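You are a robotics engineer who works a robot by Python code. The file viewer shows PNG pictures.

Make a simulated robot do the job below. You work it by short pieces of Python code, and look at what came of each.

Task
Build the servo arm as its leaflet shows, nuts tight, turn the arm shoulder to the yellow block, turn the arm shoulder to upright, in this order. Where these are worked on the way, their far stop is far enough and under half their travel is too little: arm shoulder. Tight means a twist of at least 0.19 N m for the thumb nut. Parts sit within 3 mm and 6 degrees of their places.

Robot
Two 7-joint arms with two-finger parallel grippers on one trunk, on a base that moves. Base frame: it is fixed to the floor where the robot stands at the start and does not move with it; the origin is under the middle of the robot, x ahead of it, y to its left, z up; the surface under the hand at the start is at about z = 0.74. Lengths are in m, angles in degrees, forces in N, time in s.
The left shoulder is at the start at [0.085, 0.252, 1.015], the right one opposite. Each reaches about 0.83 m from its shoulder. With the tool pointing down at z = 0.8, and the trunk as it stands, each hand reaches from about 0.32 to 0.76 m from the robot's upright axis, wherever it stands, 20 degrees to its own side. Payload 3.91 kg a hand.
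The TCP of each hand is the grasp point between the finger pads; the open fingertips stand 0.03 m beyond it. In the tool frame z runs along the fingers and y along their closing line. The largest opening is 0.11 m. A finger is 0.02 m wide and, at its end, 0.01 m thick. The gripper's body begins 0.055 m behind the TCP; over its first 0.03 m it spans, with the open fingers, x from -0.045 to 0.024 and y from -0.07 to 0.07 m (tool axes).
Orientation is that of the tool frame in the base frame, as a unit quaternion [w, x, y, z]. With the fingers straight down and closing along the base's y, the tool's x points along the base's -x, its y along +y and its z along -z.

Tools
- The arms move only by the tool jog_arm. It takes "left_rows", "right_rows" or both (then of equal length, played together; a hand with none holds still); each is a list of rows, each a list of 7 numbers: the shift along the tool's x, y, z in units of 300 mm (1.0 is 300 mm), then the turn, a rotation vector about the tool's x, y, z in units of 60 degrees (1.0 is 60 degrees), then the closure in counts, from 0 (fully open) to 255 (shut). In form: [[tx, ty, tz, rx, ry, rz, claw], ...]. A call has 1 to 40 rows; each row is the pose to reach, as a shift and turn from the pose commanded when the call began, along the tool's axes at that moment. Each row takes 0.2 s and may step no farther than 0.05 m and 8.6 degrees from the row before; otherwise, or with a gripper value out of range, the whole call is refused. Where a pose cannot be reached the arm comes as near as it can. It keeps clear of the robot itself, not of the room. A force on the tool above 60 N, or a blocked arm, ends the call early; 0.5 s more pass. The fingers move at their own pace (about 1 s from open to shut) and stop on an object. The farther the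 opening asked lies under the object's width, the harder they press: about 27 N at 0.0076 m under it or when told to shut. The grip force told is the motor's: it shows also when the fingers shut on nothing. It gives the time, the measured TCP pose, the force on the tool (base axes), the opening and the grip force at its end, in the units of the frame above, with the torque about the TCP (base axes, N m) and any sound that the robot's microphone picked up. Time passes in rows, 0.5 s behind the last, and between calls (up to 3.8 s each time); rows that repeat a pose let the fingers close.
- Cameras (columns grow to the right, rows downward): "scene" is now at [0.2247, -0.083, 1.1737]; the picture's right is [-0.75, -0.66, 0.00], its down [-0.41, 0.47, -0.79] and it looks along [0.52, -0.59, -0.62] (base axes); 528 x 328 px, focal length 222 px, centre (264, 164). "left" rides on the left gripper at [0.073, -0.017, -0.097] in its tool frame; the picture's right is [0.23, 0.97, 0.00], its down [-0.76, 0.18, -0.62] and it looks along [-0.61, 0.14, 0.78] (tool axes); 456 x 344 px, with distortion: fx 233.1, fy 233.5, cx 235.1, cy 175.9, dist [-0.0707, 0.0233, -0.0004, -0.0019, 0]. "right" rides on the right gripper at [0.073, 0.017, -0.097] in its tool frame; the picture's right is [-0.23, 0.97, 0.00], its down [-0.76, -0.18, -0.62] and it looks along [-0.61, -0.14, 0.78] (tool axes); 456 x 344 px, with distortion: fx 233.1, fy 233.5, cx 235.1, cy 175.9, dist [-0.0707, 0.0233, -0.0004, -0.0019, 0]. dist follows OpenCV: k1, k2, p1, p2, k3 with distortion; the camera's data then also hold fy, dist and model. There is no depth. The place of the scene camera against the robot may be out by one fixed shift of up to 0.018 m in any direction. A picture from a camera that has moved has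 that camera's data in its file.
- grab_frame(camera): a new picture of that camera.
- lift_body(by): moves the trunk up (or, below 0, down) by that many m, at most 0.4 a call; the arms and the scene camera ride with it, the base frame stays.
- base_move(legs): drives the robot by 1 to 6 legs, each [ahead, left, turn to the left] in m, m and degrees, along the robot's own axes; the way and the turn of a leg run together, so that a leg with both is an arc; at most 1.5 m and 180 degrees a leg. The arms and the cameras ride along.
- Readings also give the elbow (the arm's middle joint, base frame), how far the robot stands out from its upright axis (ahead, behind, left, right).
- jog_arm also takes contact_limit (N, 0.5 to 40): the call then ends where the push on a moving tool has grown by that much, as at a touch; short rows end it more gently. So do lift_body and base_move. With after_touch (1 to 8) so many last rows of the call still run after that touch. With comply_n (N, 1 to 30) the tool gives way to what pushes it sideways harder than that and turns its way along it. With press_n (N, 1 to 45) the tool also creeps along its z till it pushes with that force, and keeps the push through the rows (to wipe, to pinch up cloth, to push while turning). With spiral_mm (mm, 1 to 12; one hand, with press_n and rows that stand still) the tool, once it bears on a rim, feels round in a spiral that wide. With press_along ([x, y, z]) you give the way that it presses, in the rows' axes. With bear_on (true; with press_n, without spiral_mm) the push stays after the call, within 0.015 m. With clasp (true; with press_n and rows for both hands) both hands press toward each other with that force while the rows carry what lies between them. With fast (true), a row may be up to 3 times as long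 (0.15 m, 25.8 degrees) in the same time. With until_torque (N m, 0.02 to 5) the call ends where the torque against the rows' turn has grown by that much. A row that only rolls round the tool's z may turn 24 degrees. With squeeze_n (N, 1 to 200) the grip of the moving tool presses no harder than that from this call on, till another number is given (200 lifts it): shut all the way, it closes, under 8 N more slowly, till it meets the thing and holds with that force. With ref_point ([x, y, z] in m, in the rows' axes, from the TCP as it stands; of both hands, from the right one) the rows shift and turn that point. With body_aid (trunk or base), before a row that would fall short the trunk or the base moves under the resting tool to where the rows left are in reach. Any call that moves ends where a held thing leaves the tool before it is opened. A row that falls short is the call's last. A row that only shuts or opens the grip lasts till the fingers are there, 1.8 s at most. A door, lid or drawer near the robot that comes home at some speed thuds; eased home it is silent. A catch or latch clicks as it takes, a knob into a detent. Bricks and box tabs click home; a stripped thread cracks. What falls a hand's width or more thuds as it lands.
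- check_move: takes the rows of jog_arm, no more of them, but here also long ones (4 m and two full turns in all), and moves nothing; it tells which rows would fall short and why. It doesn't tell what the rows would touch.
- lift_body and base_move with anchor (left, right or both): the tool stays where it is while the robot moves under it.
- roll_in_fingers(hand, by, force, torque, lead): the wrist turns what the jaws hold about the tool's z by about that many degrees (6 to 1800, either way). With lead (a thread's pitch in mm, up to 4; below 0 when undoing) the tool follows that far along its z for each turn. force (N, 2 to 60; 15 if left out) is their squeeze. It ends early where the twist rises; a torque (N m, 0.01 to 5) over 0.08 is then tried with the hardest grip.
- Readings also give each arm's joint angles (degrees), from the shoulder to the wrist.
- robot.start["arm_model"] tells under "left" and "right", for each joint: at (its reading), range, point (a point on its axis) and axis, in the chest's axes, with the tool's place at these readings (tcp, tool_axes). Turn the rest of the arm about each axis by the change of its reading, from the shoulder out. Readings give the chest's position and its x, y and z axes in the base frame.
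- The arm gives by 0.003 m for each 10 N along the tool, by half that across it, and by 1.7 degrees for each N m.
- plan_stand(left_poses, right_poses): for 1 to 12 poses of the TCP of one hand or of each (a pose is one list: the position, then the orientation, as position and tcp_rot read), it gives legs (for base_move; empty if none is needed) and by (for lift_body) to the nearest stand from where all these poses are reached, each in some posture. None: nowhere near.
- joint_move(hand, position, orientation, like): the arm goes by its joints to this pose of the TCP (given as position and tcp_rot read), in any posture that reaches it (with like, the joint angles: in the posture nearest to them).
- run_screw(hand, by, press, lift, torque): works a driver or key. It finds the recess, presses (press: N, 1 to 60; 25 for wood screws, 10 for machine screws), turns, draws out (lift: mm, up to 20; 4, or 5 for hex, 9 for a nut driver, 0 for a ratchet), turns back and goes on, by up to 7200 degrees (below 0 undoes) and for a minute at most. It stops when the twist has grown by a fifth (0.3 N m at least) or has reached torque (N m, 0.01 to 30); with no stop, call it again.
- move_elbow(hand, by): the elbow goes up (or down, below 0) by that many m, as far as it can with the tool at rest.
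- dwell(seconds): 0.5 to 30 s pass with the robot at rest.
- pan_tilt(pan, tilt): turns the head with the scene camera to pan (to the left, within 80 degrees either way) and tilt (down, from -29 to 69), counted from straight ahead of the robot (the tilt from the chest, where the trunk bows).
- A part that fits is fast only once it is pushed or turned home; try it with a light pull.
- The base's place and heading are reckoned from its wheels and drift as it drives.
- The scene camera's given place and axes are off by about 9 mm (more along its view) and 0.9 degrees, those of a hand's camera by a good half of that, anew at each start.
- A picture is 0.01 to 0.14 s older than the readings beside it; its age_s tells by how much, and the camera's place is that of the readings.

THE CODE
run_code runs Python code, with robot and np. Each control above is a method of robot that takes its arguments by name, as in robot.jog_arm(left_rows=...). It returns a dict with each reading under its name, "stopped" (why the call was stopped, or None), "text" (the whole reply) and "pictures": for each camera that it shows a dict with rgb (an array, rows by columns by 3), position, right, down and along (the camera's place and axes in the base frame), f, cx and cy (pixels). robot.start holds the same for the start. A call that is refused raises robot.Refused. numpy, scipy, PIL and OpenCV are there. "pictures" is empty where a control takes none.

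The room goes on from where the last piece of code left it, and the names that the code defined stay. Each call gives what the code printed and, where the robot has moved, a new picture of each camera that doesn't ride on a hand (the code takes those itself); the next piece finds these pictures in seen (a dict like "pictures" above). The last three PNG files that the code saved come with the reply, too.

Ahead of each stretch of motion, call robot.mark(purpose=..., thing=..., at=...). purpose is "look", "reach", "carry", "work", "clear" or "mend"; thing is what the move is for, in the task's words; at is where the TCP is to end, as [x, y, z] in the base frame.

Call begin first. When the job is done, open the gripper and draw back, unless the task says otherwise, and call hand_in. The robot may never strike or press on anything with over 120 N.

Request:
begin()

```text
The code runs in /workdir/runs/start0.
time: 0.0
left_position: [0.428, -0.0575, 1.1068]
left_tcp_rot: [0.0, 0.0, 1.0, -0.001]
left_ft_force: [-0.6, 0.0, 0.6]
left_moment: [0.0, 0.02, -0.01]
left_gripper_width: 0.1102
left_finger_force: 0.0
left_joint angles: [148.2, -1.6, -67.5, 76.2, -70.5, 115.2, -93.1]
left_elbow: [0.3847, 0.2158, 1.1566]
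right_position: [0.3831, -0.4801, 1.0517]
right_tcp_rot: [0.001, 0.0, 1.0, 0.0]
right_ft_force: [0.7, -0.3, 0.6]
right_moment: [0.03, 0.02, -0.01]
right_gripper_width: 0.1101
right_finger_force: 0.1
right_joint angles: [40.0, 110.6, 18.4, 104.8, 116.9, -106.0, 21.1]
right_elbow: [0.1022, -0.5599, 1.1439]
trunk travel left (down, up): [-0.275, 0.239]
robot x, y, heading: [0.0024, -0.0001, -0.0]
stands out: [0.48, 0.319, 0.314, 0.634]
chest position: [0.0693, -0.0011, 1.0265]
chest axes: [[0.82, 0.0, -0.5723], [0.0, 1.0, 0.0], [0.5723, 0.0, 0.82]]
head pan, tilt: [-48.7, 38.2]
at 0 s; pictures: scene
```

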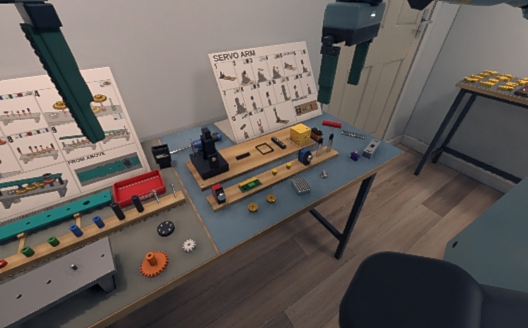

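```python
import numpy as np, cv2, json
from PIL import Image
print(robot.start.keys())
print(robot.start['arm_model'])
def save(p,name,scale=2,crop=None):
    im=p['rgb']
    if crop is not None:
        x0,y0,x1,y1=crop; im=im[y0:y1,x0:x1]
    im=cv2.resize(np.ascontiguousarray(im),None,fx=scale,fy=scale,interpolation=cv2.INTER_CUBIC)
    Image.fromarray(im).save(name)
P={}
for c in ['scene','left','right']:
    r=robot.grab_frame(camera=c)
    P[c]=r['pictures'][c]
    print({k:v for k,v in P[c].items() if k!='rgb'})
    save(P[c],c+'.png',3 if c=='scene' else 2)
```

```text
dict_keys(['stopped', 'text', 'time', 'left_position', 'left_tcp_rot', 'left_ft_force', 'left_moment', 'left_gripper_width', 'left_finger_force', 'left_joint angles', 'left_elbow', 'right_position', 'right_tcp_rot', 'right_ft_force', 'right_moment', 'right_gripper_width', 'right_finger_force', 'right_joint angles', 'right_elbow', 'trunk travel left (down, up)', 'robot x, y, heading', 'stands out', 'chest position', 'chest axes', 'head pan, tilt', 'pictures', 'arm_model'])
{'left': {'at': [148.16, -1.61, -67.45, 76.21, -70.52, 115.16, -93.05], 'range': [[-66.0, 170.0], [-23.0, 147.0], [-147.0, 147.0], [2.0, 144.0], [-164.0, 164.0], [-115.0, 115.0], [-172.0, 172.0]], 'point': [[0.02, 0.182, 0.0], [0.02, 0.252, 0.0], [0.0727, 0.2492, 0.0848], [0.1853, 0.215, 0.288], [0.1831, 0.132, 0.3486], [0.1405, -0.0567, 0.4274], [0.172, -0.0568, 0.3823]], 'axis': [[0.0, -1.0, 0.0], [-0.8495, 0.0, 0.5276], [-0.5274, 0.028, -0.8492], [0.7789, -0.3833, -0.4964], [0.2039, 0.9033, -0.3775], [0.8189, 0.054, 0.5714], [-0.5723, 0.0012, 0.82]], 'slides': [False, False, False, False, False, False, False], 'tcp': [0.2492, -0.057, 0.2716], 'tool_axes': [[-0.82, -0.0007, -0.5723], [0.0001, 1.0, -0.0014], [0.5723, -0.0012, -0.82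]]}, 'right': {'at': [40.02, 110.63, 18.36, 104.82, 116.93, -105.97, 21.12], 'range': [[-66.0, 170.0], [-23.0, 147.0], [-147.0, 147.0], [2.0, 144.0], [-164.0, 164.0], [-115.0, 115.0], [-172.0, 172.0]], 'point': [[0.02, -0.182, 0.0], [0.02, -0.252, 0.0], [-0.0026, -0.3454, 0.0269], [-0.0393, -0.5601, 0.1149], [0.015, -0.5523, 0.2018], [0.1357, -0.4799, 0.3562], [0.1672, -0.48, 0.3111]], 'axis': [[0.0, -1.0, 0.0], [-0.7659, 0.0, -0.643], [-0.2265, -0.9359, 0.2698], [-0.8124, 0.3344, 0.4777], [0.5774, 0.3466, 0.7392], [0.2952, -0.9328, 0.2068], [0.573, -0.0003, -0.8195]], 'slides': [False, False, False, False, False, False, False], 'tcp': [0.2445, -0.48, 0.2005], 'tool_axes': [[-0.8195, 0.0, -0.573], [0.0002, 1.0, -0.0003], [0.573, -0.0003, -0.8195]]}}
{'position': array([ 0.2247, -0.083 ,  1.1737]), 'right': array([-0.7516, -0.6596,  0.    ]), 'down': array([-0.4083,  0.4653, -0.7854]), 'along': array([ 0.518 , -0.5903, -0.619 ]), 'f': 221.7, 'cx': 264.0, 'cy': 164.0, 'age_s': 0.138}
{'position': array([ 0.356 , -0.0731,  1.2021]), 'right': array([-0.2279,  0.9737,  0.    ]), 'down': array([0.7618, 0.1783, 0.6228]), 'along': array([ 0.6064,  0.142 , -0.7824]), 'f': 233.1, 'cx': 235.1, 'cy': 175.9, 'fy': 233.5, 'dist': array([-0.0707,  0.0233, -0.0004, -0.0019,  0.    ]), 'model': 'radial', 'age_s': 0.137}
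{'position': array([ 0.3112, -0.4632,  1.1485]), 'right': array([ 2.262e-01,  9.741e-01, -5.000e-04]), 'down': array([ 0.7614, -0.1763,  0.6239]), 'along': array([ 0.6076, -0.1415, -0.7815]), 'f': 233.1, 'cx': 235.1, 'cy': 175.9, 'fy': 233.5, 'dist': array([-0.0707,  0.0233, -0.0004, -0.0019,  0.    ]), 'model': 'radial', 'age_s': 0.126}
at 0 s; pictures: scene.png, left.png, right.png
```

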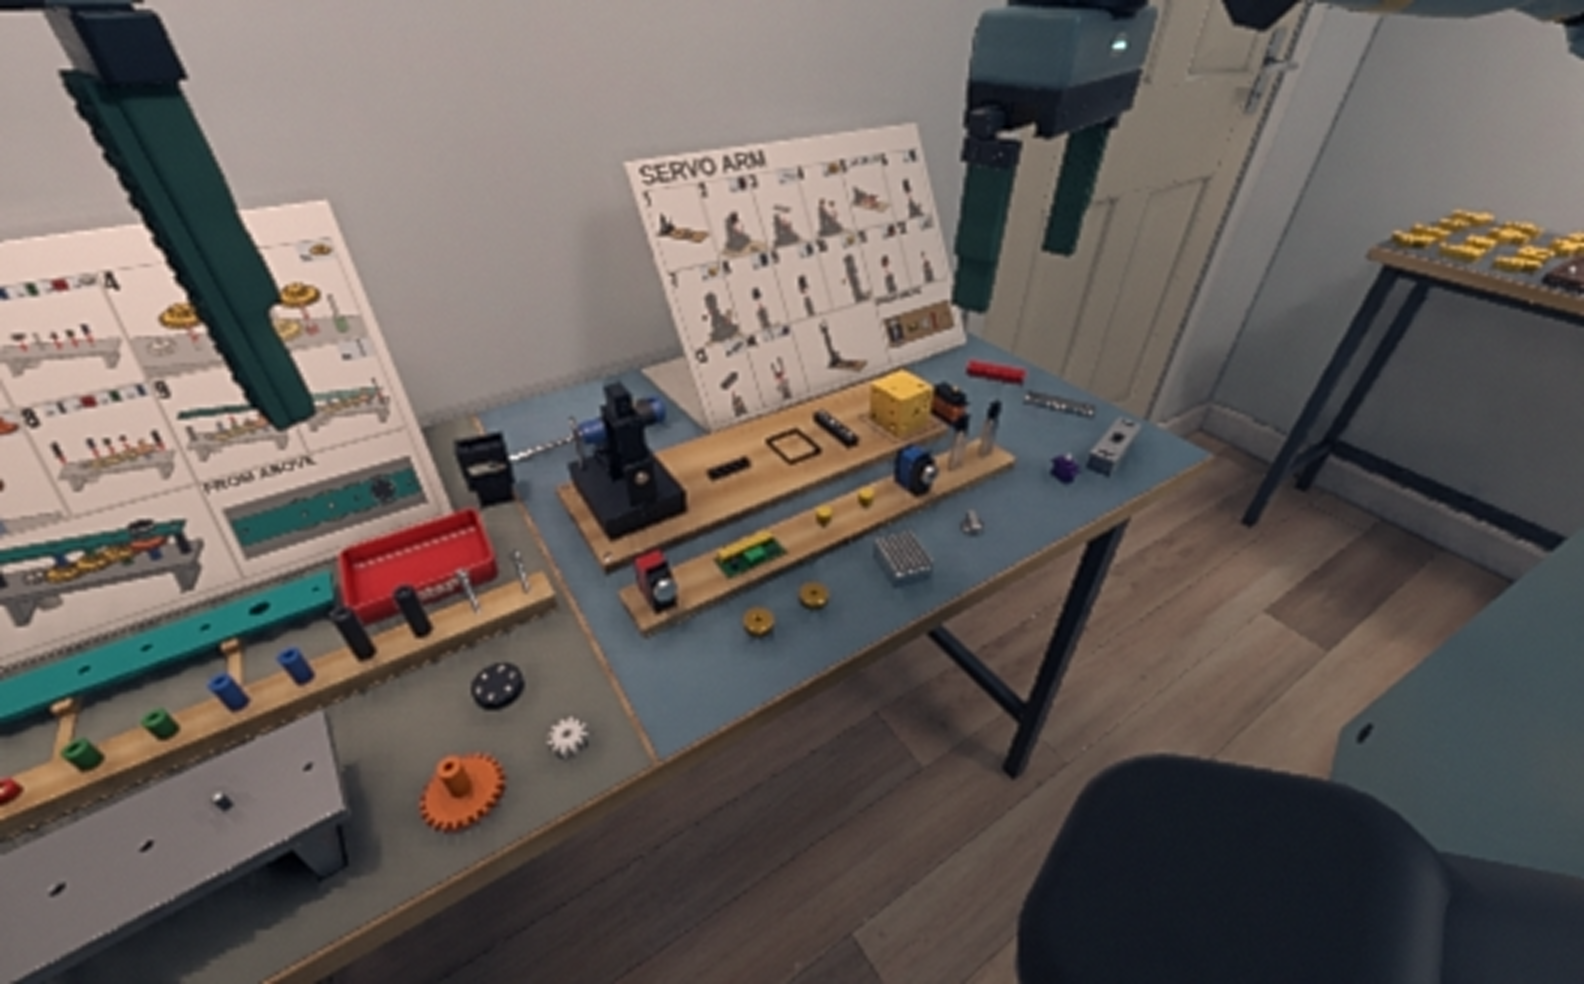

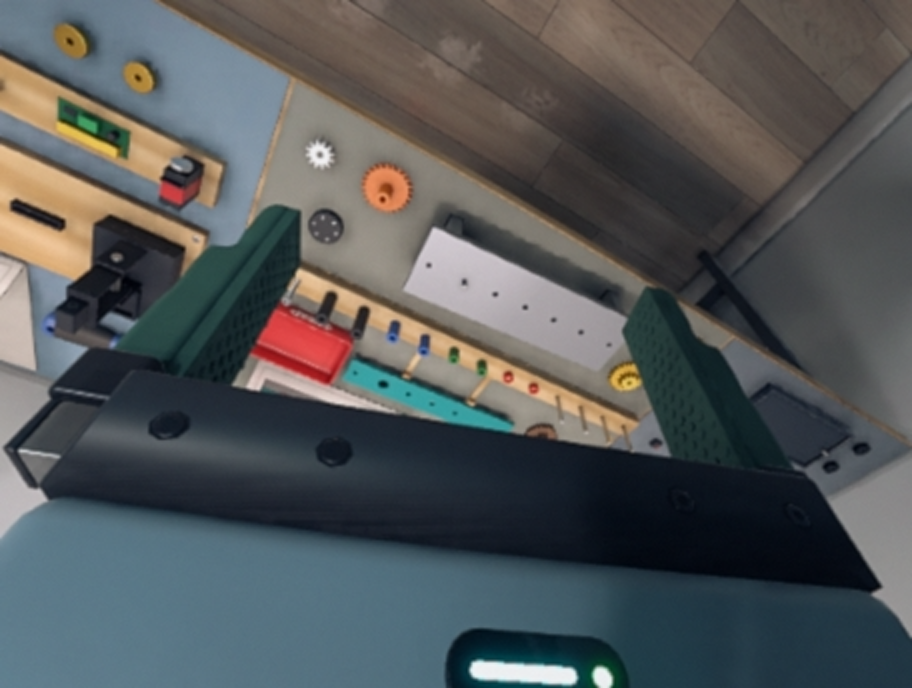

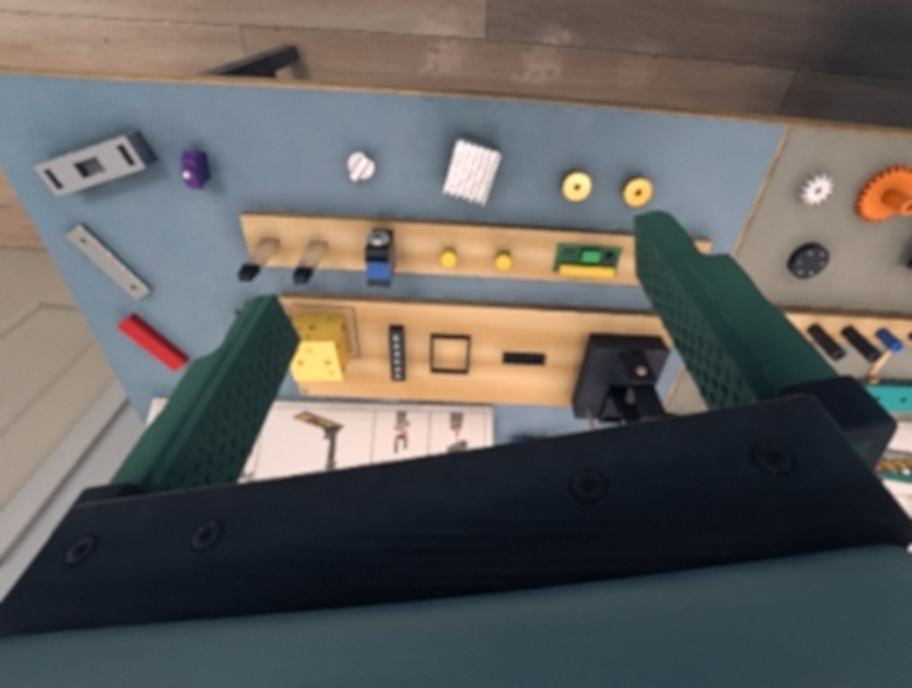

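```python
from scipy.spatial.transform import Rotation as R
np.set_printoptions(precision=4,suppress=True,linewidth=160)
def ray(p,u,v):
    if 'dist' in p:
        K=np.array([[p['f'],0,p['cx']],[0,p['fy'],p['cy']],[0,0,1.]])
        x,y=cv2.undistortPointsIter(np.array([[[u,v]]],float),K,np.array(p['dist'],float),None,None,(cv2.TERM_CRITERIA_COUNT|cv2.TERM_CRITERIA_EPS,50,1e-10))[0,0]
    else:
        x=(u-p['cx'])/p['f']; y=(v-p['cy'])/p['f']
    d=np.array(p['right'])*x+np.array(p['down'])*y+np.array(p['along'])
    return np.array(p['position']),d/np.linalg.norm(d)
def onz(p,u,v,z):
    o,d=ray(p,u,v); return o+d*(z-o[2])/d[2]
def proj(p,X):
    X=np.atleast_2d(X)-np.array(p['position'])
    x=X@np.array(p['right']);y=X@np.array(p['down']);z=X@np.array(p['along'])
    x=x/z;y=y/z
    if 'dist' in p:
        k1,k2,p1,p2,k3=p['dist']; r2=x*x+y*y
        s=1+k1*r2+k2*r2**2+k3*r2**3
        x,y=x*s+2*p1*x*y+p2*(r2+2*x*x), y*s+p1*(r2+2*y*y)+2*p2*x*y
        return np.c_[x*p['f']+p['cx'],y*p['fy']+p['cy']]
    return np.c_[x*p['f']+p['cx'],y*p['f']+p['cy']]
def tri(*obs):
    A=np.zeros((3,3));b=np.zeros(3)
    for p,u,v in obs:
        o,d=ray(p,u,v); M=np.eye(3)-np.outer(d,d);A+=M;b+=M@o
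    X=np.linalg.solve(A,b)
    return X,[ (proj(p,X)[0]-[u,v]).round(1) for p,u,v in obs]
S=P['scene'];Rr=P['right'];L=P['left']
for n,(a,b) in {'nutA':((758/3,621/3),(638/2,192/2)),'nutB':((813/3,595/3),(577/2,186/2)),'purple':((1064/3,465/3),(194/2,168/2)),'screw':((972/3,521/3),(361/2,166/2)),'gear':((568/3,735/3),(817/2,189/2))}.items():
    print(n,tri((S,*a),(Rr,*b)), onz(S,*a,0.745),onz(Rr,*b,0.745))
print(tri((L,138/2,77/2),(Rr,638/2,192/2)),tri((L,70/2,40/2),(Rr,577/2,186/2)),tri((L,320/2,154/2),(Rr,817/2,189/2)))
for n,a in {'leafBL':(712,428),'leafBR':(968,343),'tabFR':(1212,455),'tabFL':(660,760),'b1':(607,567),'b2':(560,492)}.items():
    print(n,onz(S,a[0]/3,a[1]/3,0.74))
save(S,'a.png',8,(195,30,345,150))
save(S,'b.png',7,(150,105,400,225))
```

```text
nutA (array([ 0.4911, -0.3474,  0.7359]), [array([1.2, 1. ]), array([0.7, 2.1])]) [ 0.4899 -0.3422  0.745 ] [ 0.483  -0.3512  0.745 ]
nutB (array([ 0.4744, -0.4012,  0.736 ]), [array([1.4, 1. ]), array([0.9, 2.4])]) [ 0.4742 -0.395   0.745 ] [ 0.4662 -0.4037  0.745 ]
purple (array([ 0.3802, -0.7148,  0.7531]), [array([2.4, 0.6]), array([3.4, 3.8])]) [ 0.3906 -0.7248  0.745 ] [ 0.3743 -0.722   0.745 ]
screw (array([ 0.4155, -0.5813,  0.7391]), [array([2. , 0.9]), array([2. , 3.4])]) [ 0.4195 -0.5742  0.745 ] [ 0.4077 -0.5809  0.745 ]
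gear (array([ 0.5245, -0.18  ,  0.7313]), [array([1.1, 1. ]), array([0.6, 1.7])]) [ 0.519  -0.1768  0.745 ] [ 0.5139 -0.191   0.745 ]
(array([ 0.4821, -0.3491,  0.7385]), [array([-0.4,  2. ]), array([ 0.1, -2.1])]) (array([ 0.4654, -0.4021,  0.7372]), [array([-0.3,  2.2]), array([ 0. , -2.1])]) (array([ 0.5149, -0.1859,  0.7372]), [array([-0.4,  1.4]), array([ 0.2, -1.5])])
leafBL [ 0.7416 -0.5265  0.74  ]
leafBR [ 0.6266 -0.9337  0.74  ]
tabFR [ 0.2745 -0.8615  0.74  ]
tabFL [ 0.4577 -0.2091  0.74  ]
b1 [ 0.6421 -0.3002  0.74  ]
b2 [ 0.7713 -0.3354  0.74  ]
at 0 s; pictures: a.png, b.png
```

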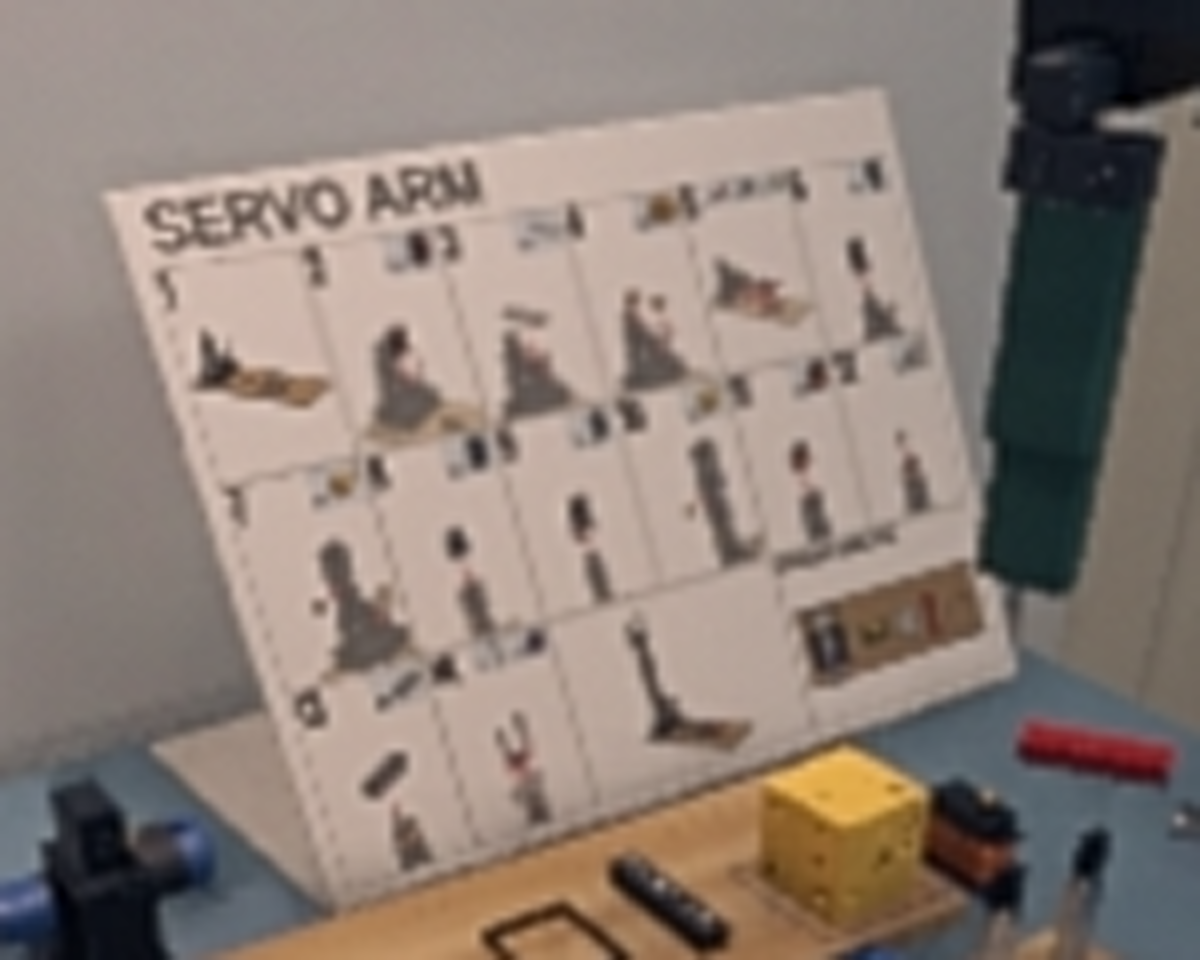

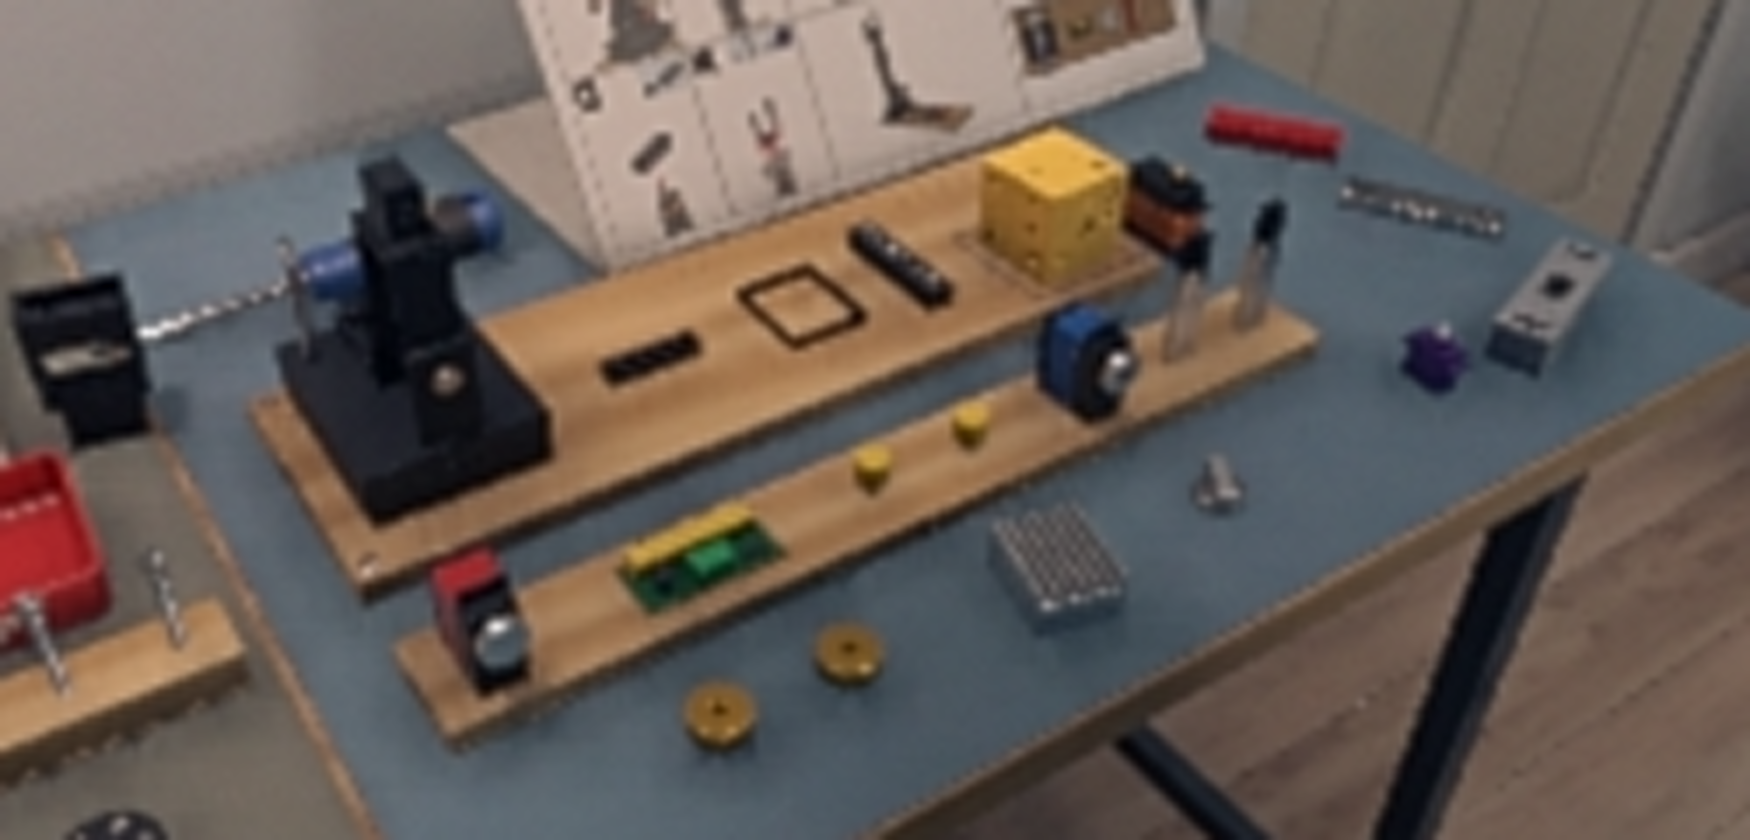

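```python
robot.mark(purpose="look",thing="floor beside the table",at=[0.3831,-0.4801,1.0517])
r=robot.pan_tilt(pan=-78,tilt=25)
print(r['text'])
S1=r['pictures']['scene'] if r['pictures'] else robot.grab_frame(camera='scene')['pictures']['scene']
save(S1,'a.png',3)
```

```text
time: 1.3
left_position: [0.428, -0.0574, 1.1068]
left_tcp_rot: [0.0, 0.0, 1.0, -0.001]
left_ft_force: [1.1, -0.2, 0.5]
left_moment: [0.02, -0.01, -0.03]
left_gripper_width: 0.1102
left_finger_force: 0.0
left_joint angles: [148.2, -1.6, -67.5, 76.2, -70.5, 115.2, -93.1]
left_elbow: [0.3847, 0.2158, 1.1566]
right_position: [0.3831, -0.4801, 1.0517]
right_tcp_rot: [0.0, 0.0, 1.0, 0.0]
right_ft_force: [0.3, -0.5, 0.6]
right_moment: [0.01, 0.01, 0.0]
right_gripper_width: 0.1101
right_finger_force: 0.0
right_joint angles: [40.0, 110.6, 18.4, 104.8, 116.9, -106.0, 21.1]
right_elbow: [0.1022, -0.5599, 1.1439]
trunk travel left (down, up): [-0.275, 0.239]
robot x, y, heading: [0.0024, -0.0001, -0.0]
stands out: [0.48, 0.319, 0.314, 0.634]
chest position: [0.0693, -0.0011, 1.0265]
chest axes: [[0.82, 0.0, -0.5723], [0.0, 1.0, 0.0], [0.5723, 0.0, 0.82]]
head pan, tilt: [-77.9, 25.0]
at 1 s; pictures: scene, a.png
```

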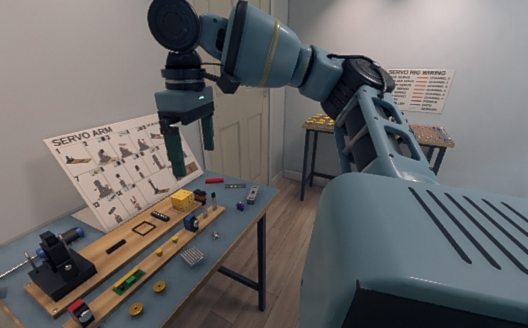

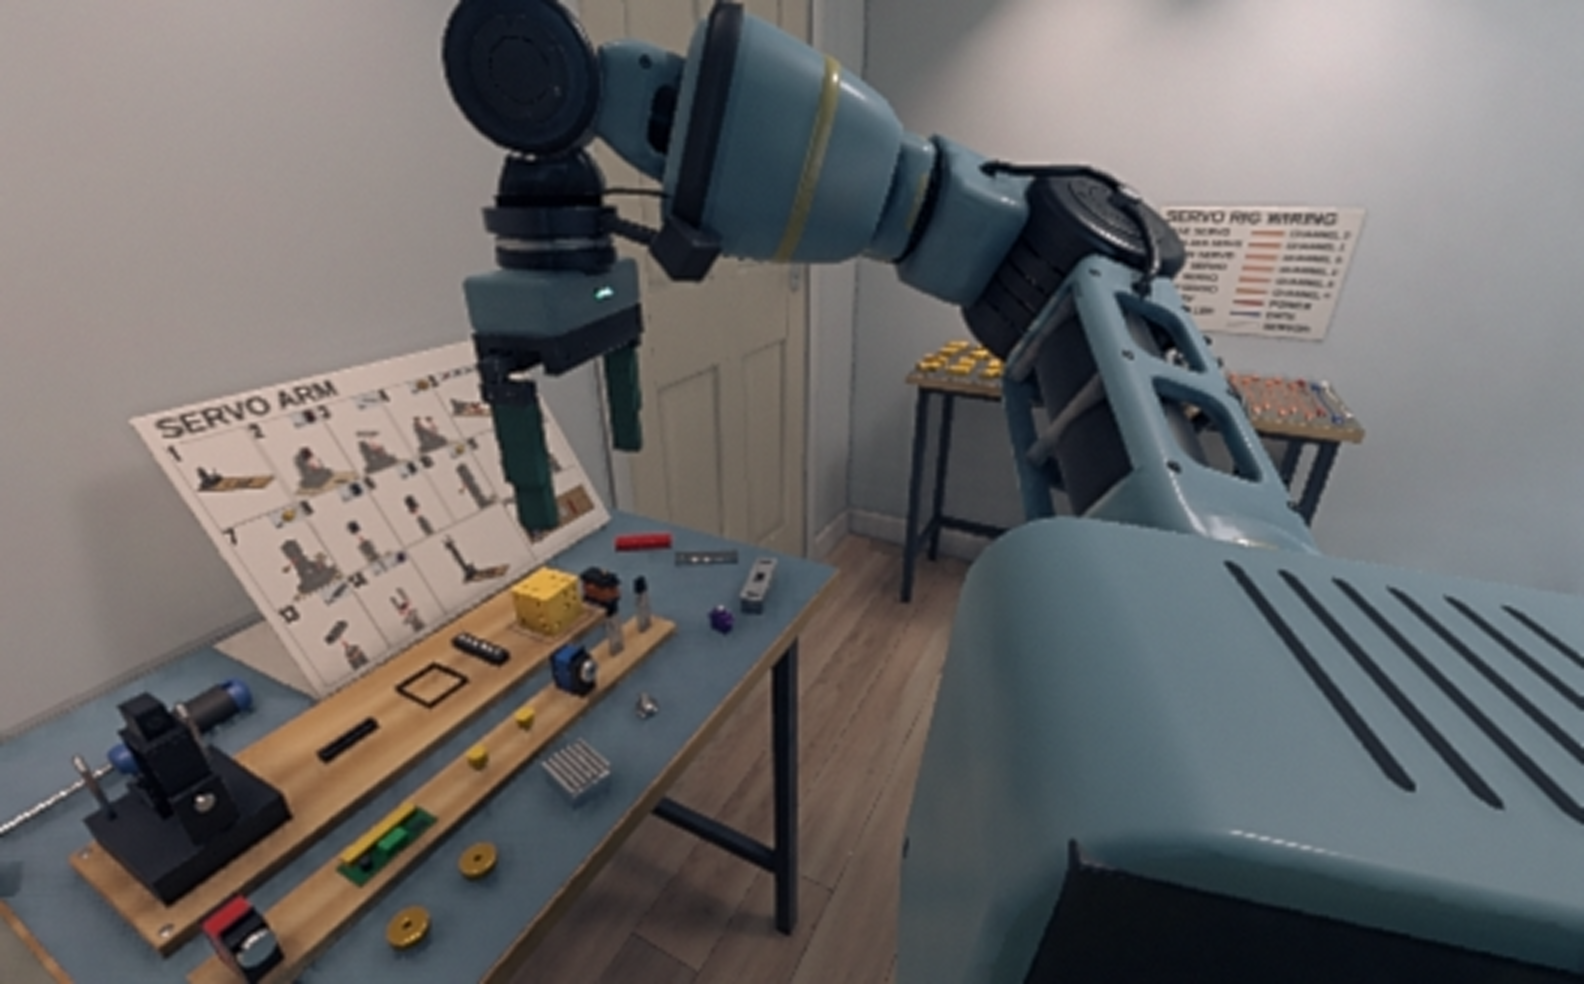

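```python
from scipy.optimize import least_squares
def leaf_corners(q):
    x,y,th,w,h,t=q
    e2=np.array([-np.sin(th),np.cos(th),0]);e1=np.array([np.cos(th),np.sin(th),0])
    up=e1*np.cos(t)+np.array([0,0,np.sin(t)])
    BL=np.array([x,y,0.74]);BR=BL-e2*w
    return np.array([BL,BR,BR+up*h,BL+up*h])
uv=np.array([[195+335/8,30+912/8],[195+1016/8,30+672/8],[195+882/8,30+88/8],[195+104/8,30+194/8]])-0.5
f=least_squares(lambda q:np.r_[(proj(S,leaf_corners(q))-uv).ravel(),(proj(S1,leaf_corners(q)[[0,1,3]])-np.array([[318,697],[611,517],[131,418]])/3+0.5).ravel()],[.74,-.52,-.27,.42,.3,1.1])
print(f.x,np.degrees(f.x[[2,5]]),f.fun,leaf_corners(f.x))
print(proj(S1,[0.3112,-0.4632,1.1485])*3,proj(S1,[0.3831,-0.4801,1.0517])*3)
print(onz(S1,905/3,600/3,0),onz(S1,786/3,930/3,0),onz(S,1013/3,775/3,0))
print(S1['position'])
```

```text
[ 0.7424 -0.5197 -0.249   0.4322  0.3066  1.0568] [-14.267   60.5481] [-0.5802 -0.1444 -0.1331 -0.1514  0.2594 -0.0298 -0.3501  0.2586  0.6275 -0.1316 -0.006   0.3739 -0.0382 -0.1376] [[ 0.7424 -0.5197  0.74  ]
 [ 0.6359 -0.9386  0.74  ]
 [ 0.782  -0.9758  1.007 ]
 [ 0.8885 -0.5569  1.007 ]]
[[681.3059 289.5482]] [[594.5761 439.6545]]
[ 0.1962 -1.9185  0.    ] [ 0.3421 -0.8385  0.    ] [ 0.3411 -0.836   0.    ]
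[ 0.177  -0.1174  1.2004]
at 1 s; pictures: none, as the robot has not moved
```

```python
robot.mark(purpose="reach",thing="servo arm kit",at=[0.29,-0.95,1.05])
r=robot.base_move(legs=[[0.095,-0.376,-15.0]])
print(r['text'])
robot.mark(purpose="look",thing="servo arm kit and leaflet",at=list(r['right_position']))
r=robot.pan_tilt(pan=-5,tilt=38)
print(r['text'])
for c in ['scene','left','right']:
    P[c]=robot.grab_frame(camera=c)['pictures'][c]
    save(P[c],c+'.png',3 if c=='scene' else 2)
S2=P['scene'];L2=P['left'];R2=P['right']
```

```text
time: 5.3
left_position: [0.4391, -0.546, 1.1077]
left_tcp_rot: [0.0, 0.13, 0.992, -0.001]
left_ft_force: [0.2, -0.2, 0.1]
left_moment: [0.02, 0.01, 0.02]
left_gripper_width: 0.1102
left_finger_force: 0.0
left_joint angles: [148.2, -1.6, -67.5, 76.2, -70.5, 115.2, -93.1]
left_elbow: [0.47, -0.2737, 1.1527]
right_position: [0.2864, -0.9442, 1.0516]
right_tcp_rot: [0.0, 0.131, 0.991, 0.0]
right_ft_force: [-0.5, 0.3, -0.5]
right_moment: [0.01, -0.01, 0.0]
right_gripper_width: 0.1101
right_finger_force: 0.0
right_joint angles: [40.0, 110.6, 18.4, 104.8, 116.9, -106.0, 21.1]
right_elbow: [-0.007, -0.9473, 1.1392]
trunk travel left (down, up): [-0.275, 0.239]
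robot x, y, heading: [0.039, -0.3798, -15.1]
stands out: [0.48, 0.319, 0.314, 0.634]
chest position: [0.1069, -0.3987, 1.0268]
chest axes: [[0.7921, -0.2121, -0.5723], [0.2585, 0.966, -0.0003], [0.5529, -0.1477, 0.82]]
head pan, tilt: [-77.9, 25.0]
time: 7.2
left_position: [0.4387, -0.5463, 1.1067]
left_tcp_rot: [0.0, 0.13, 0.992, -0.001]
left_ft_force: [0.0, 0.3, 0.0]
left_moment: [0.0, -0.03, 0.0]
left_gripper_width: 0.1102
left_finger_force: 0.0
left_joint angles: [148.2, -1.6, -67.5, 76.2, -70.5, 115.2, -93.1]
left_elbow: [0.4671, -0.2736, 1.1582]
right_position: [0.2858, -0.9435, 1.0506]
right_tcp_rot: [0.0, 0.131, 0.991, 0.0]
right_ft_force: [0.0, -0.5, -0.2]
right_moment: [0.01, 0.01, 0.02]
right_gripper_width: 0.1101
right_finger_force: 0.0
right_joint angles: [40.0, 110.6, 18.4, 104.8, 116.9, -106.0, 21.1]
right_elbow: [-0.007, -0.9473, 1.1392]
trunk travel left (down, up): [-0.275, 0.239]
robot x, y, heading: [0.0389, -0.38, -15.1]
stands out: [0.48, 0.319, 0.314, 0.634]
chest position: [0.1073, -0.3987, 1.0266]
chest axes: [[0.7922, -0.212, -0.5723], [0.2586, 0.966, 0.0], [0.5528, -0.148, 0.82]]
head pan, tilt: [-5.1, 37.9]
at 7 s; pictures: scene, scene.png, left.png, right.png
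```

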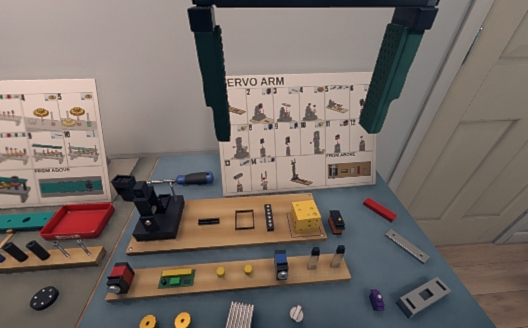

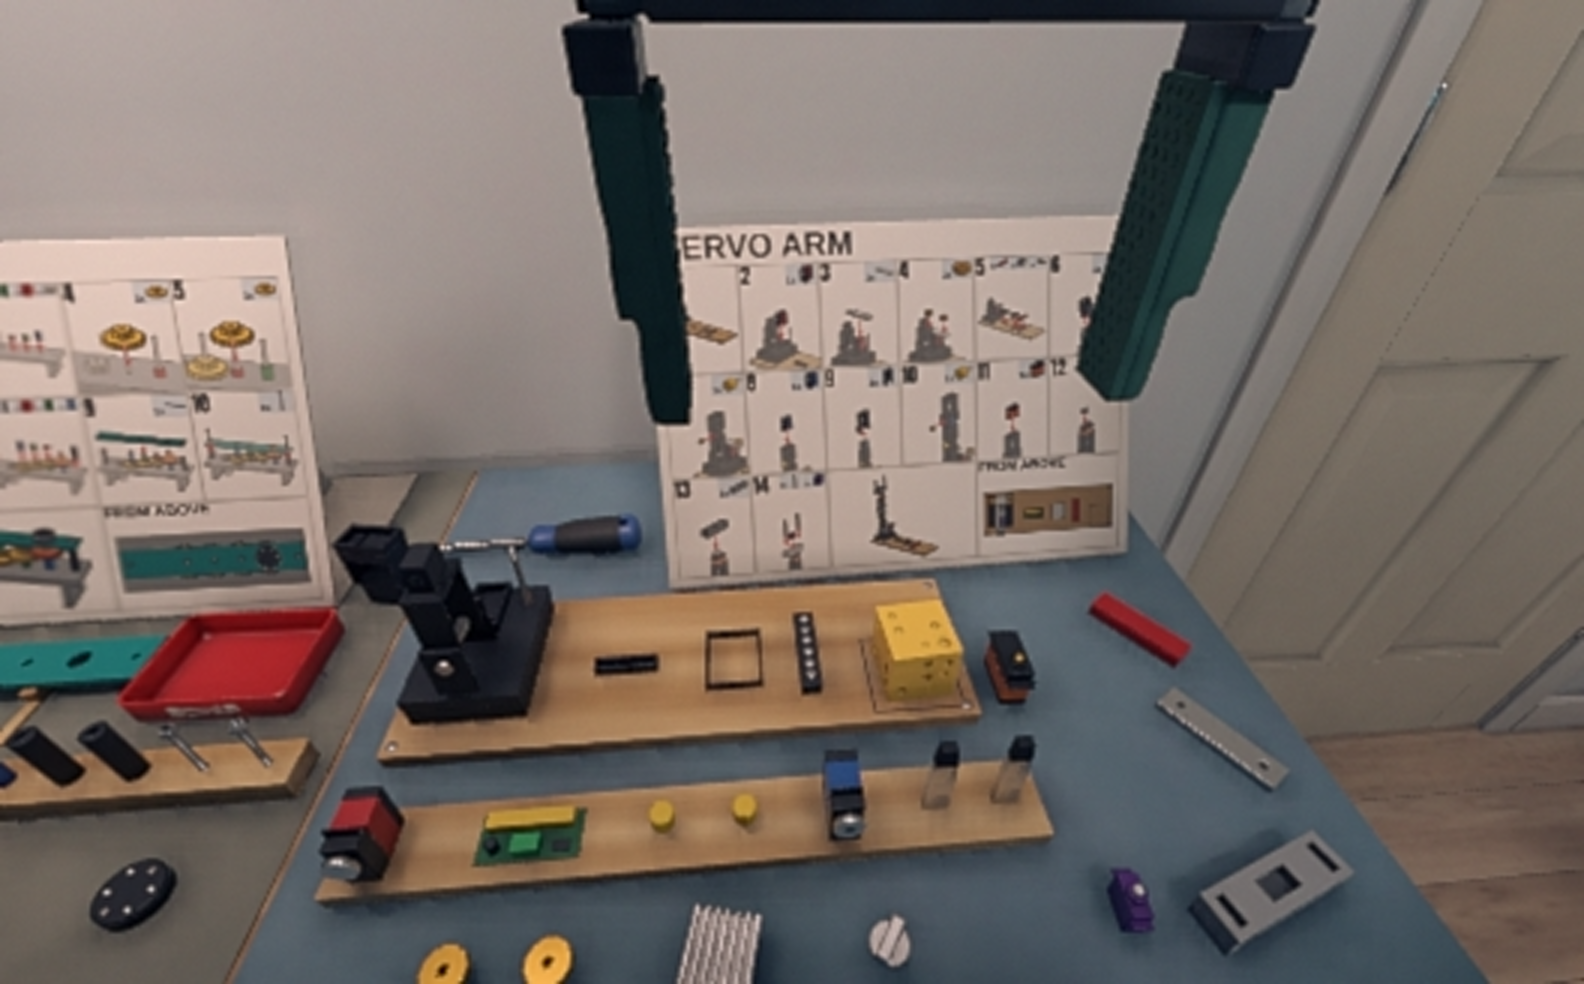

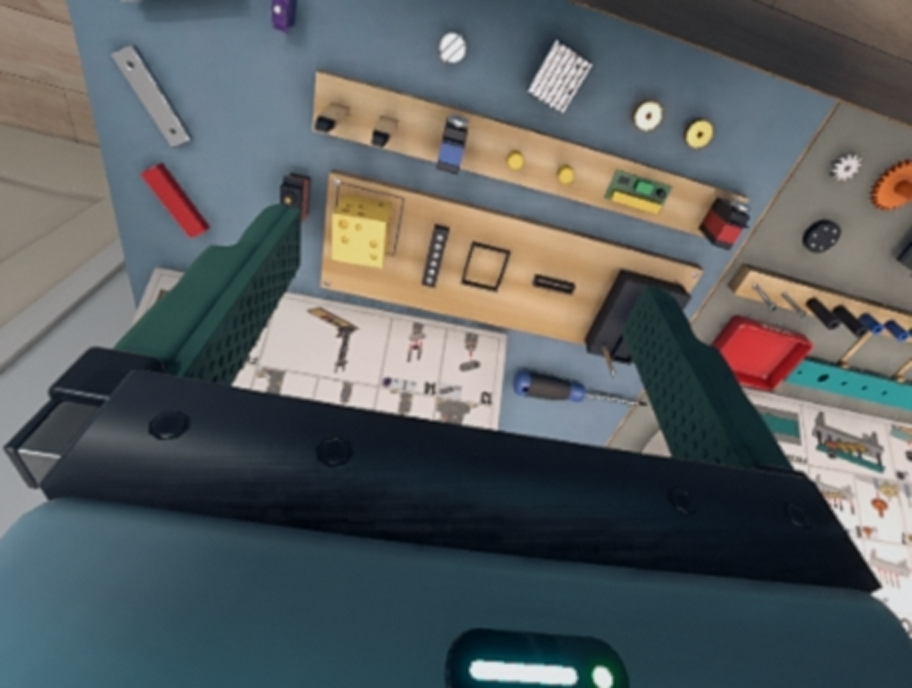

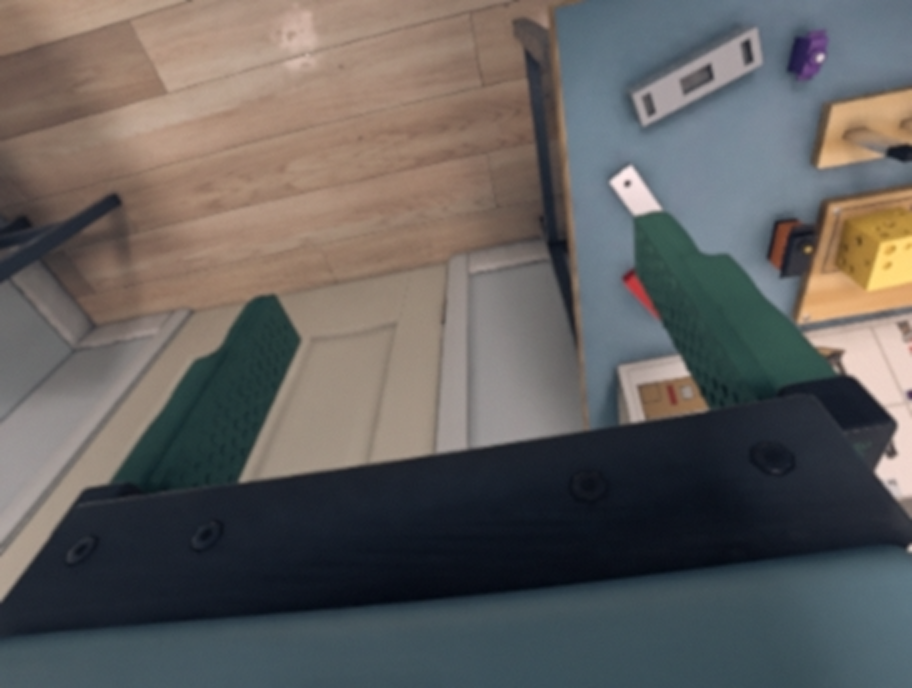

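```python
from scipy.spatial.transform import Slerp
TH=np.radians(-15.1); O=np.array([0.039,-0.38,0])
RT=R.from_euler('z',TH).as_matrix()
def W(p): return O+RT@np.array(p,float)      # table -> base
def T(p): return RT.T@(np.array(p,float)-O)
def q2m(q): return R.from_quat([q[1],q[2],q[3],q[0]]).as_matrix()
def m2q(M):
    x,y,z,w=R.from_matrix(M).as_quat(); return [w,x,y,z]
DOWN=np.diag([-1.,1,-1])
def rot(ax,d): return R.from_euler(ax,d,degrees=True).as_matrix()
def ori(yaw=0,pitch=0,roll=0):
    # table frame: pitch>0 tips the fingers forward (+a), then yaw about vertical; roll about tool z
    return rot('z',yaw)@rot('y',-pitch)@DOWN@rot('z',roll)
ST={'r':r}; GR={'left':0,'right':0}
def upd(r):
    ST['r']=r; return r
def pose(h):
    r=ST['r']; return T(r[h+'_position']), RT.T@q2m(r[h+'_tcp_rot'])
def tp(p):
    # picture into table frame
    q=dict(p); q['position']=T(p['position'])
    for k in ['right','down','along']: q[k]=RT.T@np.array(p[k])
    return q
PICS={}
def snap(c,name=None):
    r=robot.grab_frame(camera=c); p=tp(r['pictures'][c])
    if 'left_position' in r: upd(r)
    p['pose']={h:pose(h) for h in ['left','right']}
    if name: PICS[name]=p
    return p
def path_rows(h,wps,step=0.04,astep=7.5,blend=0.03,start=None,n=None):
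    # wps: list of (pos,Rmat or None,grip or None) in table frame; corners are rounded
    p0,M0=start or pose(h); g0=GR[h]
    ps=[p0];Ms=[M0];gs=[g0]
    for w in wps:
        w=list(w)+[None]*3
        ps.append(np.array(w[0],float) if w[0] is not None else ps[-1]);Ms.append(w[1] if w[1] is not None else Ms[-1]);gs.append(w[2] if w[2] is not None else gs[-1])
    ps=np.array(ps)
    c=[max(np.linalg.norm(ps[i+1]-ps[i])/step,np.degrees(R.from_matrix(Ms[i].T@Ms[i+1]).magnitude())/astep,1e-3) for i in range(len(wps))]
    t=np.r_[0,np.cumsum(c)]
    sl=Slerp(t,R.from_matrix(np.array(Ms)))
    N=n or max(1,int(np.ceil(t[-1]-1e-6)))
    rows=[]
    for s in np.linspace(0,t[-1],N+1)[1:]:
        s=min(s,t[-1])
        p=np.array([np.interp(s,t,ps[:,k]) for k in range(3)]);M=sl(s).as_matrix();g=np.interp(s,t,gs)
        rows.append(list(M0.T@(p-p0)/0.3)+list(np.degrees(R.from_matrix(M0.T@M).as_rotvec())/60)+[int(round(g))])
    return [[float(x) for x in r_[:6]]+[r_[6]] for r_ in rows],gs[-1]
def ang(M):
    z=M[:,2];y=M[:,1]
    return 'z=%s y=%s'%(z.round(3),y.round(3))
def rep(h,r=None):
    r=r or ST['r'];p,M=pose(h)
    print(h,'t',r.get('time'),'p',p.round(4),ang(M),'F',(RT.T@np.array(r[h+'_ft_force'])).round(1),'M',(RT.T@np.array(r[h+'_moment'])).round(2),'w',r[h+'_gripper_width'],'gf',r[h+'_finger_force'],'stop',r.get('stopped'))
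    print('   q',r[h+'_joint angles'],'elbow',T(r[h+'_elbow']).round(3))
    ex=[l for l in r['text'].split('\n') if not l.startswith(('left_','right_','time','trunk travel','robot x','stands out','chest','head pan'))]
    if ex: print('   ',ex)
def chk(h,wps,**k):
    rows,g=path_rows(h,wps,**k)
    r=robot.check_move(**{h+'_rows':rows}); print(len(rows),'rows:',r['text']); return r
def go(h,wps,step=0.04,astep=7.5,hold=0,quiet=False,**k):
    rows,g=path_rows(h,wps,step,astep)
    rows+= [rows[-1]]*hold
    r=upd(robot.jog_arm(**{h+'_rows':rows},**k)); GR[h]=int(round(g))
    if not quiet: rep(h)
    return r
def mark(purpose,thing,p): robot.mark(purpose=purpose,thing=thing,at=[float(x) for x in W(p)])
def gw(w): return int(round(np.clip(255*(1-w/0.11),0,255)))
S2t,L2t,R2t=tp(S2),tp(L2),tp(R2)
uv=np.array([[671,590],[1127,551]])/3-.33
print([onz(S2t,*u,0.74) for u in uv])
LC=np.array([T(x) for x in leaf_corners(f.x)]);print(LC, proj(S2t,LC)*3)
for n,u in {'bFL':(377,762),'bFR':(981,713),'bBR':(935,579),'sFL':(318,901),'sFR':(1052,829)}.items(): print(n,onz(S2t,u[0]/3,u[1]/3,0.75))
for n,u in {'bFL':(702,268),'bFR':(331,173),'bBR':(321,287),'sFR':(317,71)}.items(): print(n,onz(L2t,u[0]/2,u[1]/2,0.75))
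rep('left');rep('right')
save(S2,'a.png',10,(100,160,200,260))
chk('left',[((0.56,-0.12,1.0),ori(0,40))])
```

```text
[array([0.6875, 0.0634, 0.74  ]), array([ 0.7016, -0.3678,  0.74  ])]
[[ 0.7156  0.0483  0.74  ]
 [ 0.7218 -0.3838  0.74  ]
 [ 0.8726 -0.3816  1.007 ]
 [ 0.8663  0.0505  1.007 ]] [[ 688.0717  566.0436]
 [1131.8261  534.9249]
 [1140.8489  206.3099]
 [ 662.1637  220.2363]]
bFL [0.5318 0.2515 0.75  ]
bFR [ 0.5336 -0.171   0.75  ]
bBR [ 0.6698 -0.1723  0.75  ]
sFL [0.4451 0.2507 0.75  ]
sFR [ 0.4484 -0.1897  0.75  ]
bFL [0.5349 0.231  0.75  ]
bFR [ 0.5262 -0.1725  0.75  ]
bBR [ 0.6575 -0.1767  0.75  ]
sFR [ 0.4406 -0.1896  0.75  ]
left t 7.2 p [ 0.4292 -0.0564  1.1067] z=[ 0.    -0.002 -1.   ] y=[-0.003  1.    -0.002] F [-0.1  0.3  0. ] M [ 0.01 -0.03  0.  ] w 0.1102 gf 0.0 stop None
   q [148.2, -1.6, -67.5, 76.2, -70.5, 115.2, -93.1] elbow [0.386 0.214 1.158]
right t 7.2 p [ 0.3851 -0.4798  1.0506] z=[ 0.  0. -1.] y=[-0.001  1.     0.   ] F [ 0.1 -0.5 -0.2] M [0.01 0.01 0.02] w 0.1101 gf 0.0 stop None
   q [40.0, 110.6, 18.4, 104.8, 116.9, -106.0, 21.1] elbow [ 0.103 -0.56   1.139]
6 rows: every row is in reach
at 7 s; pictures: scene, a.png
```

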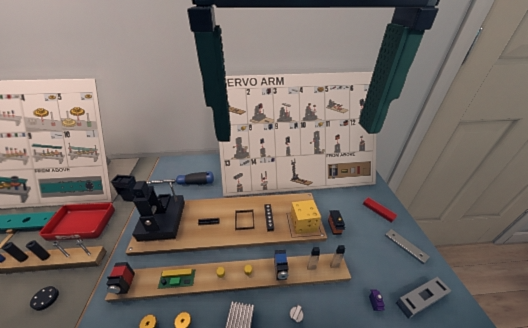

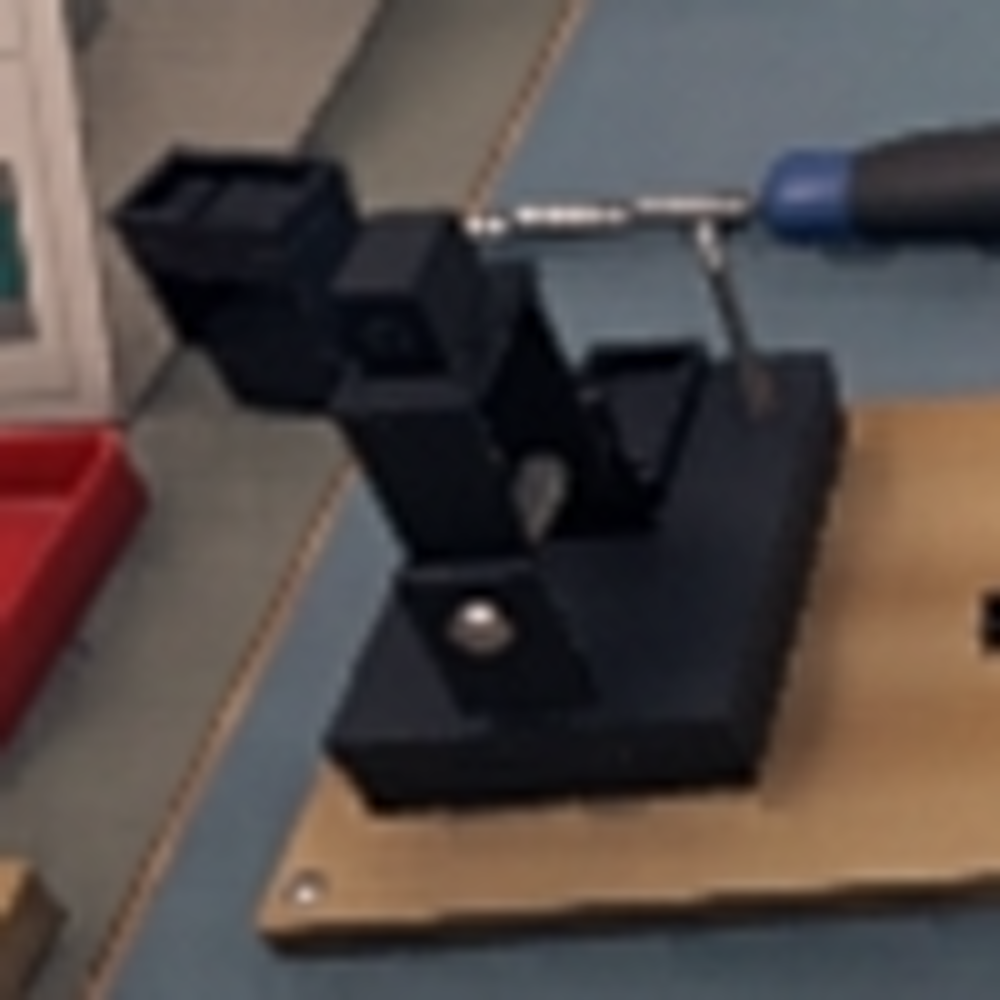

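```python
CAMOFF={'left':np.array([0.073,-0.017,-0.097]),'right':np.array([0.073,0.017,-0.097])}
BL=np.array([0.705,0.055,0.74]); lt=np.radians(60.5); UP=np.array([np.cos(lt),0,np.sin(lt)]); NN=np.array([-np.sin(lt),0,np.cos(lt)]); RG=np.array([0,-1.,0])
def readpose(s,t,d,pitch=45,yaw=0):
    M=ori(yaw,pitch); C=BL+RG*s+UP*t+NN*d
    return C-M@CAMOFF['left'],M
p,M=readpose(0.13,0.21,0.215)
print(p)
chk('left',[(p,M)])
mark('look','leaflet',p)
go('left',[(p,M)])
A1=snap('left','A1')
def save180(p,name,scale=3,crop=None):
    q=dict(p);im=p['rgb']
    if crop: im=im[crop[1]:crop[3],crop[0]:crop[2]]
    q['rgb']=im[::-1,::-1];save(q,name,scale)
save180(A1,'a.png',4,(0,0,456,260))
```

```text
[ 0.7415 -0.058   1.0117]
9 rows: left hand would fall short: row 9 (row 9: the arm would meet the robot's body; short by 0.008 m and 1.0 degrees; another posture of the arm reaches the last pose; with body_aid the robot looks for a place from which the rows are in reach)
left t 9.5 p [ 0.7303 -0.0575  1.0152] z=[ 0.684  0.002 -0.729] y=[0.    1.    0.003] F [-0.1 -0.7  0. ] M [ 0.01 -0.01 -0.02] w 0.1102 gf 0.1 stop None
   q [142.0, -9.5, -94.5, 43.5, -108.5, 71.7, -123.2] elbow [0.396 0.17  1.107]
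    ["left hand out of reach, approached as far as the arm can: row 9 (row 9: the arm would meet the robot's body; short by 0.012 m and 2.0 degrees)", "left joints allow a turn about the tool's z of: [30.0, -300.0]"]
at 9 s; pictures: scene, a.png
```

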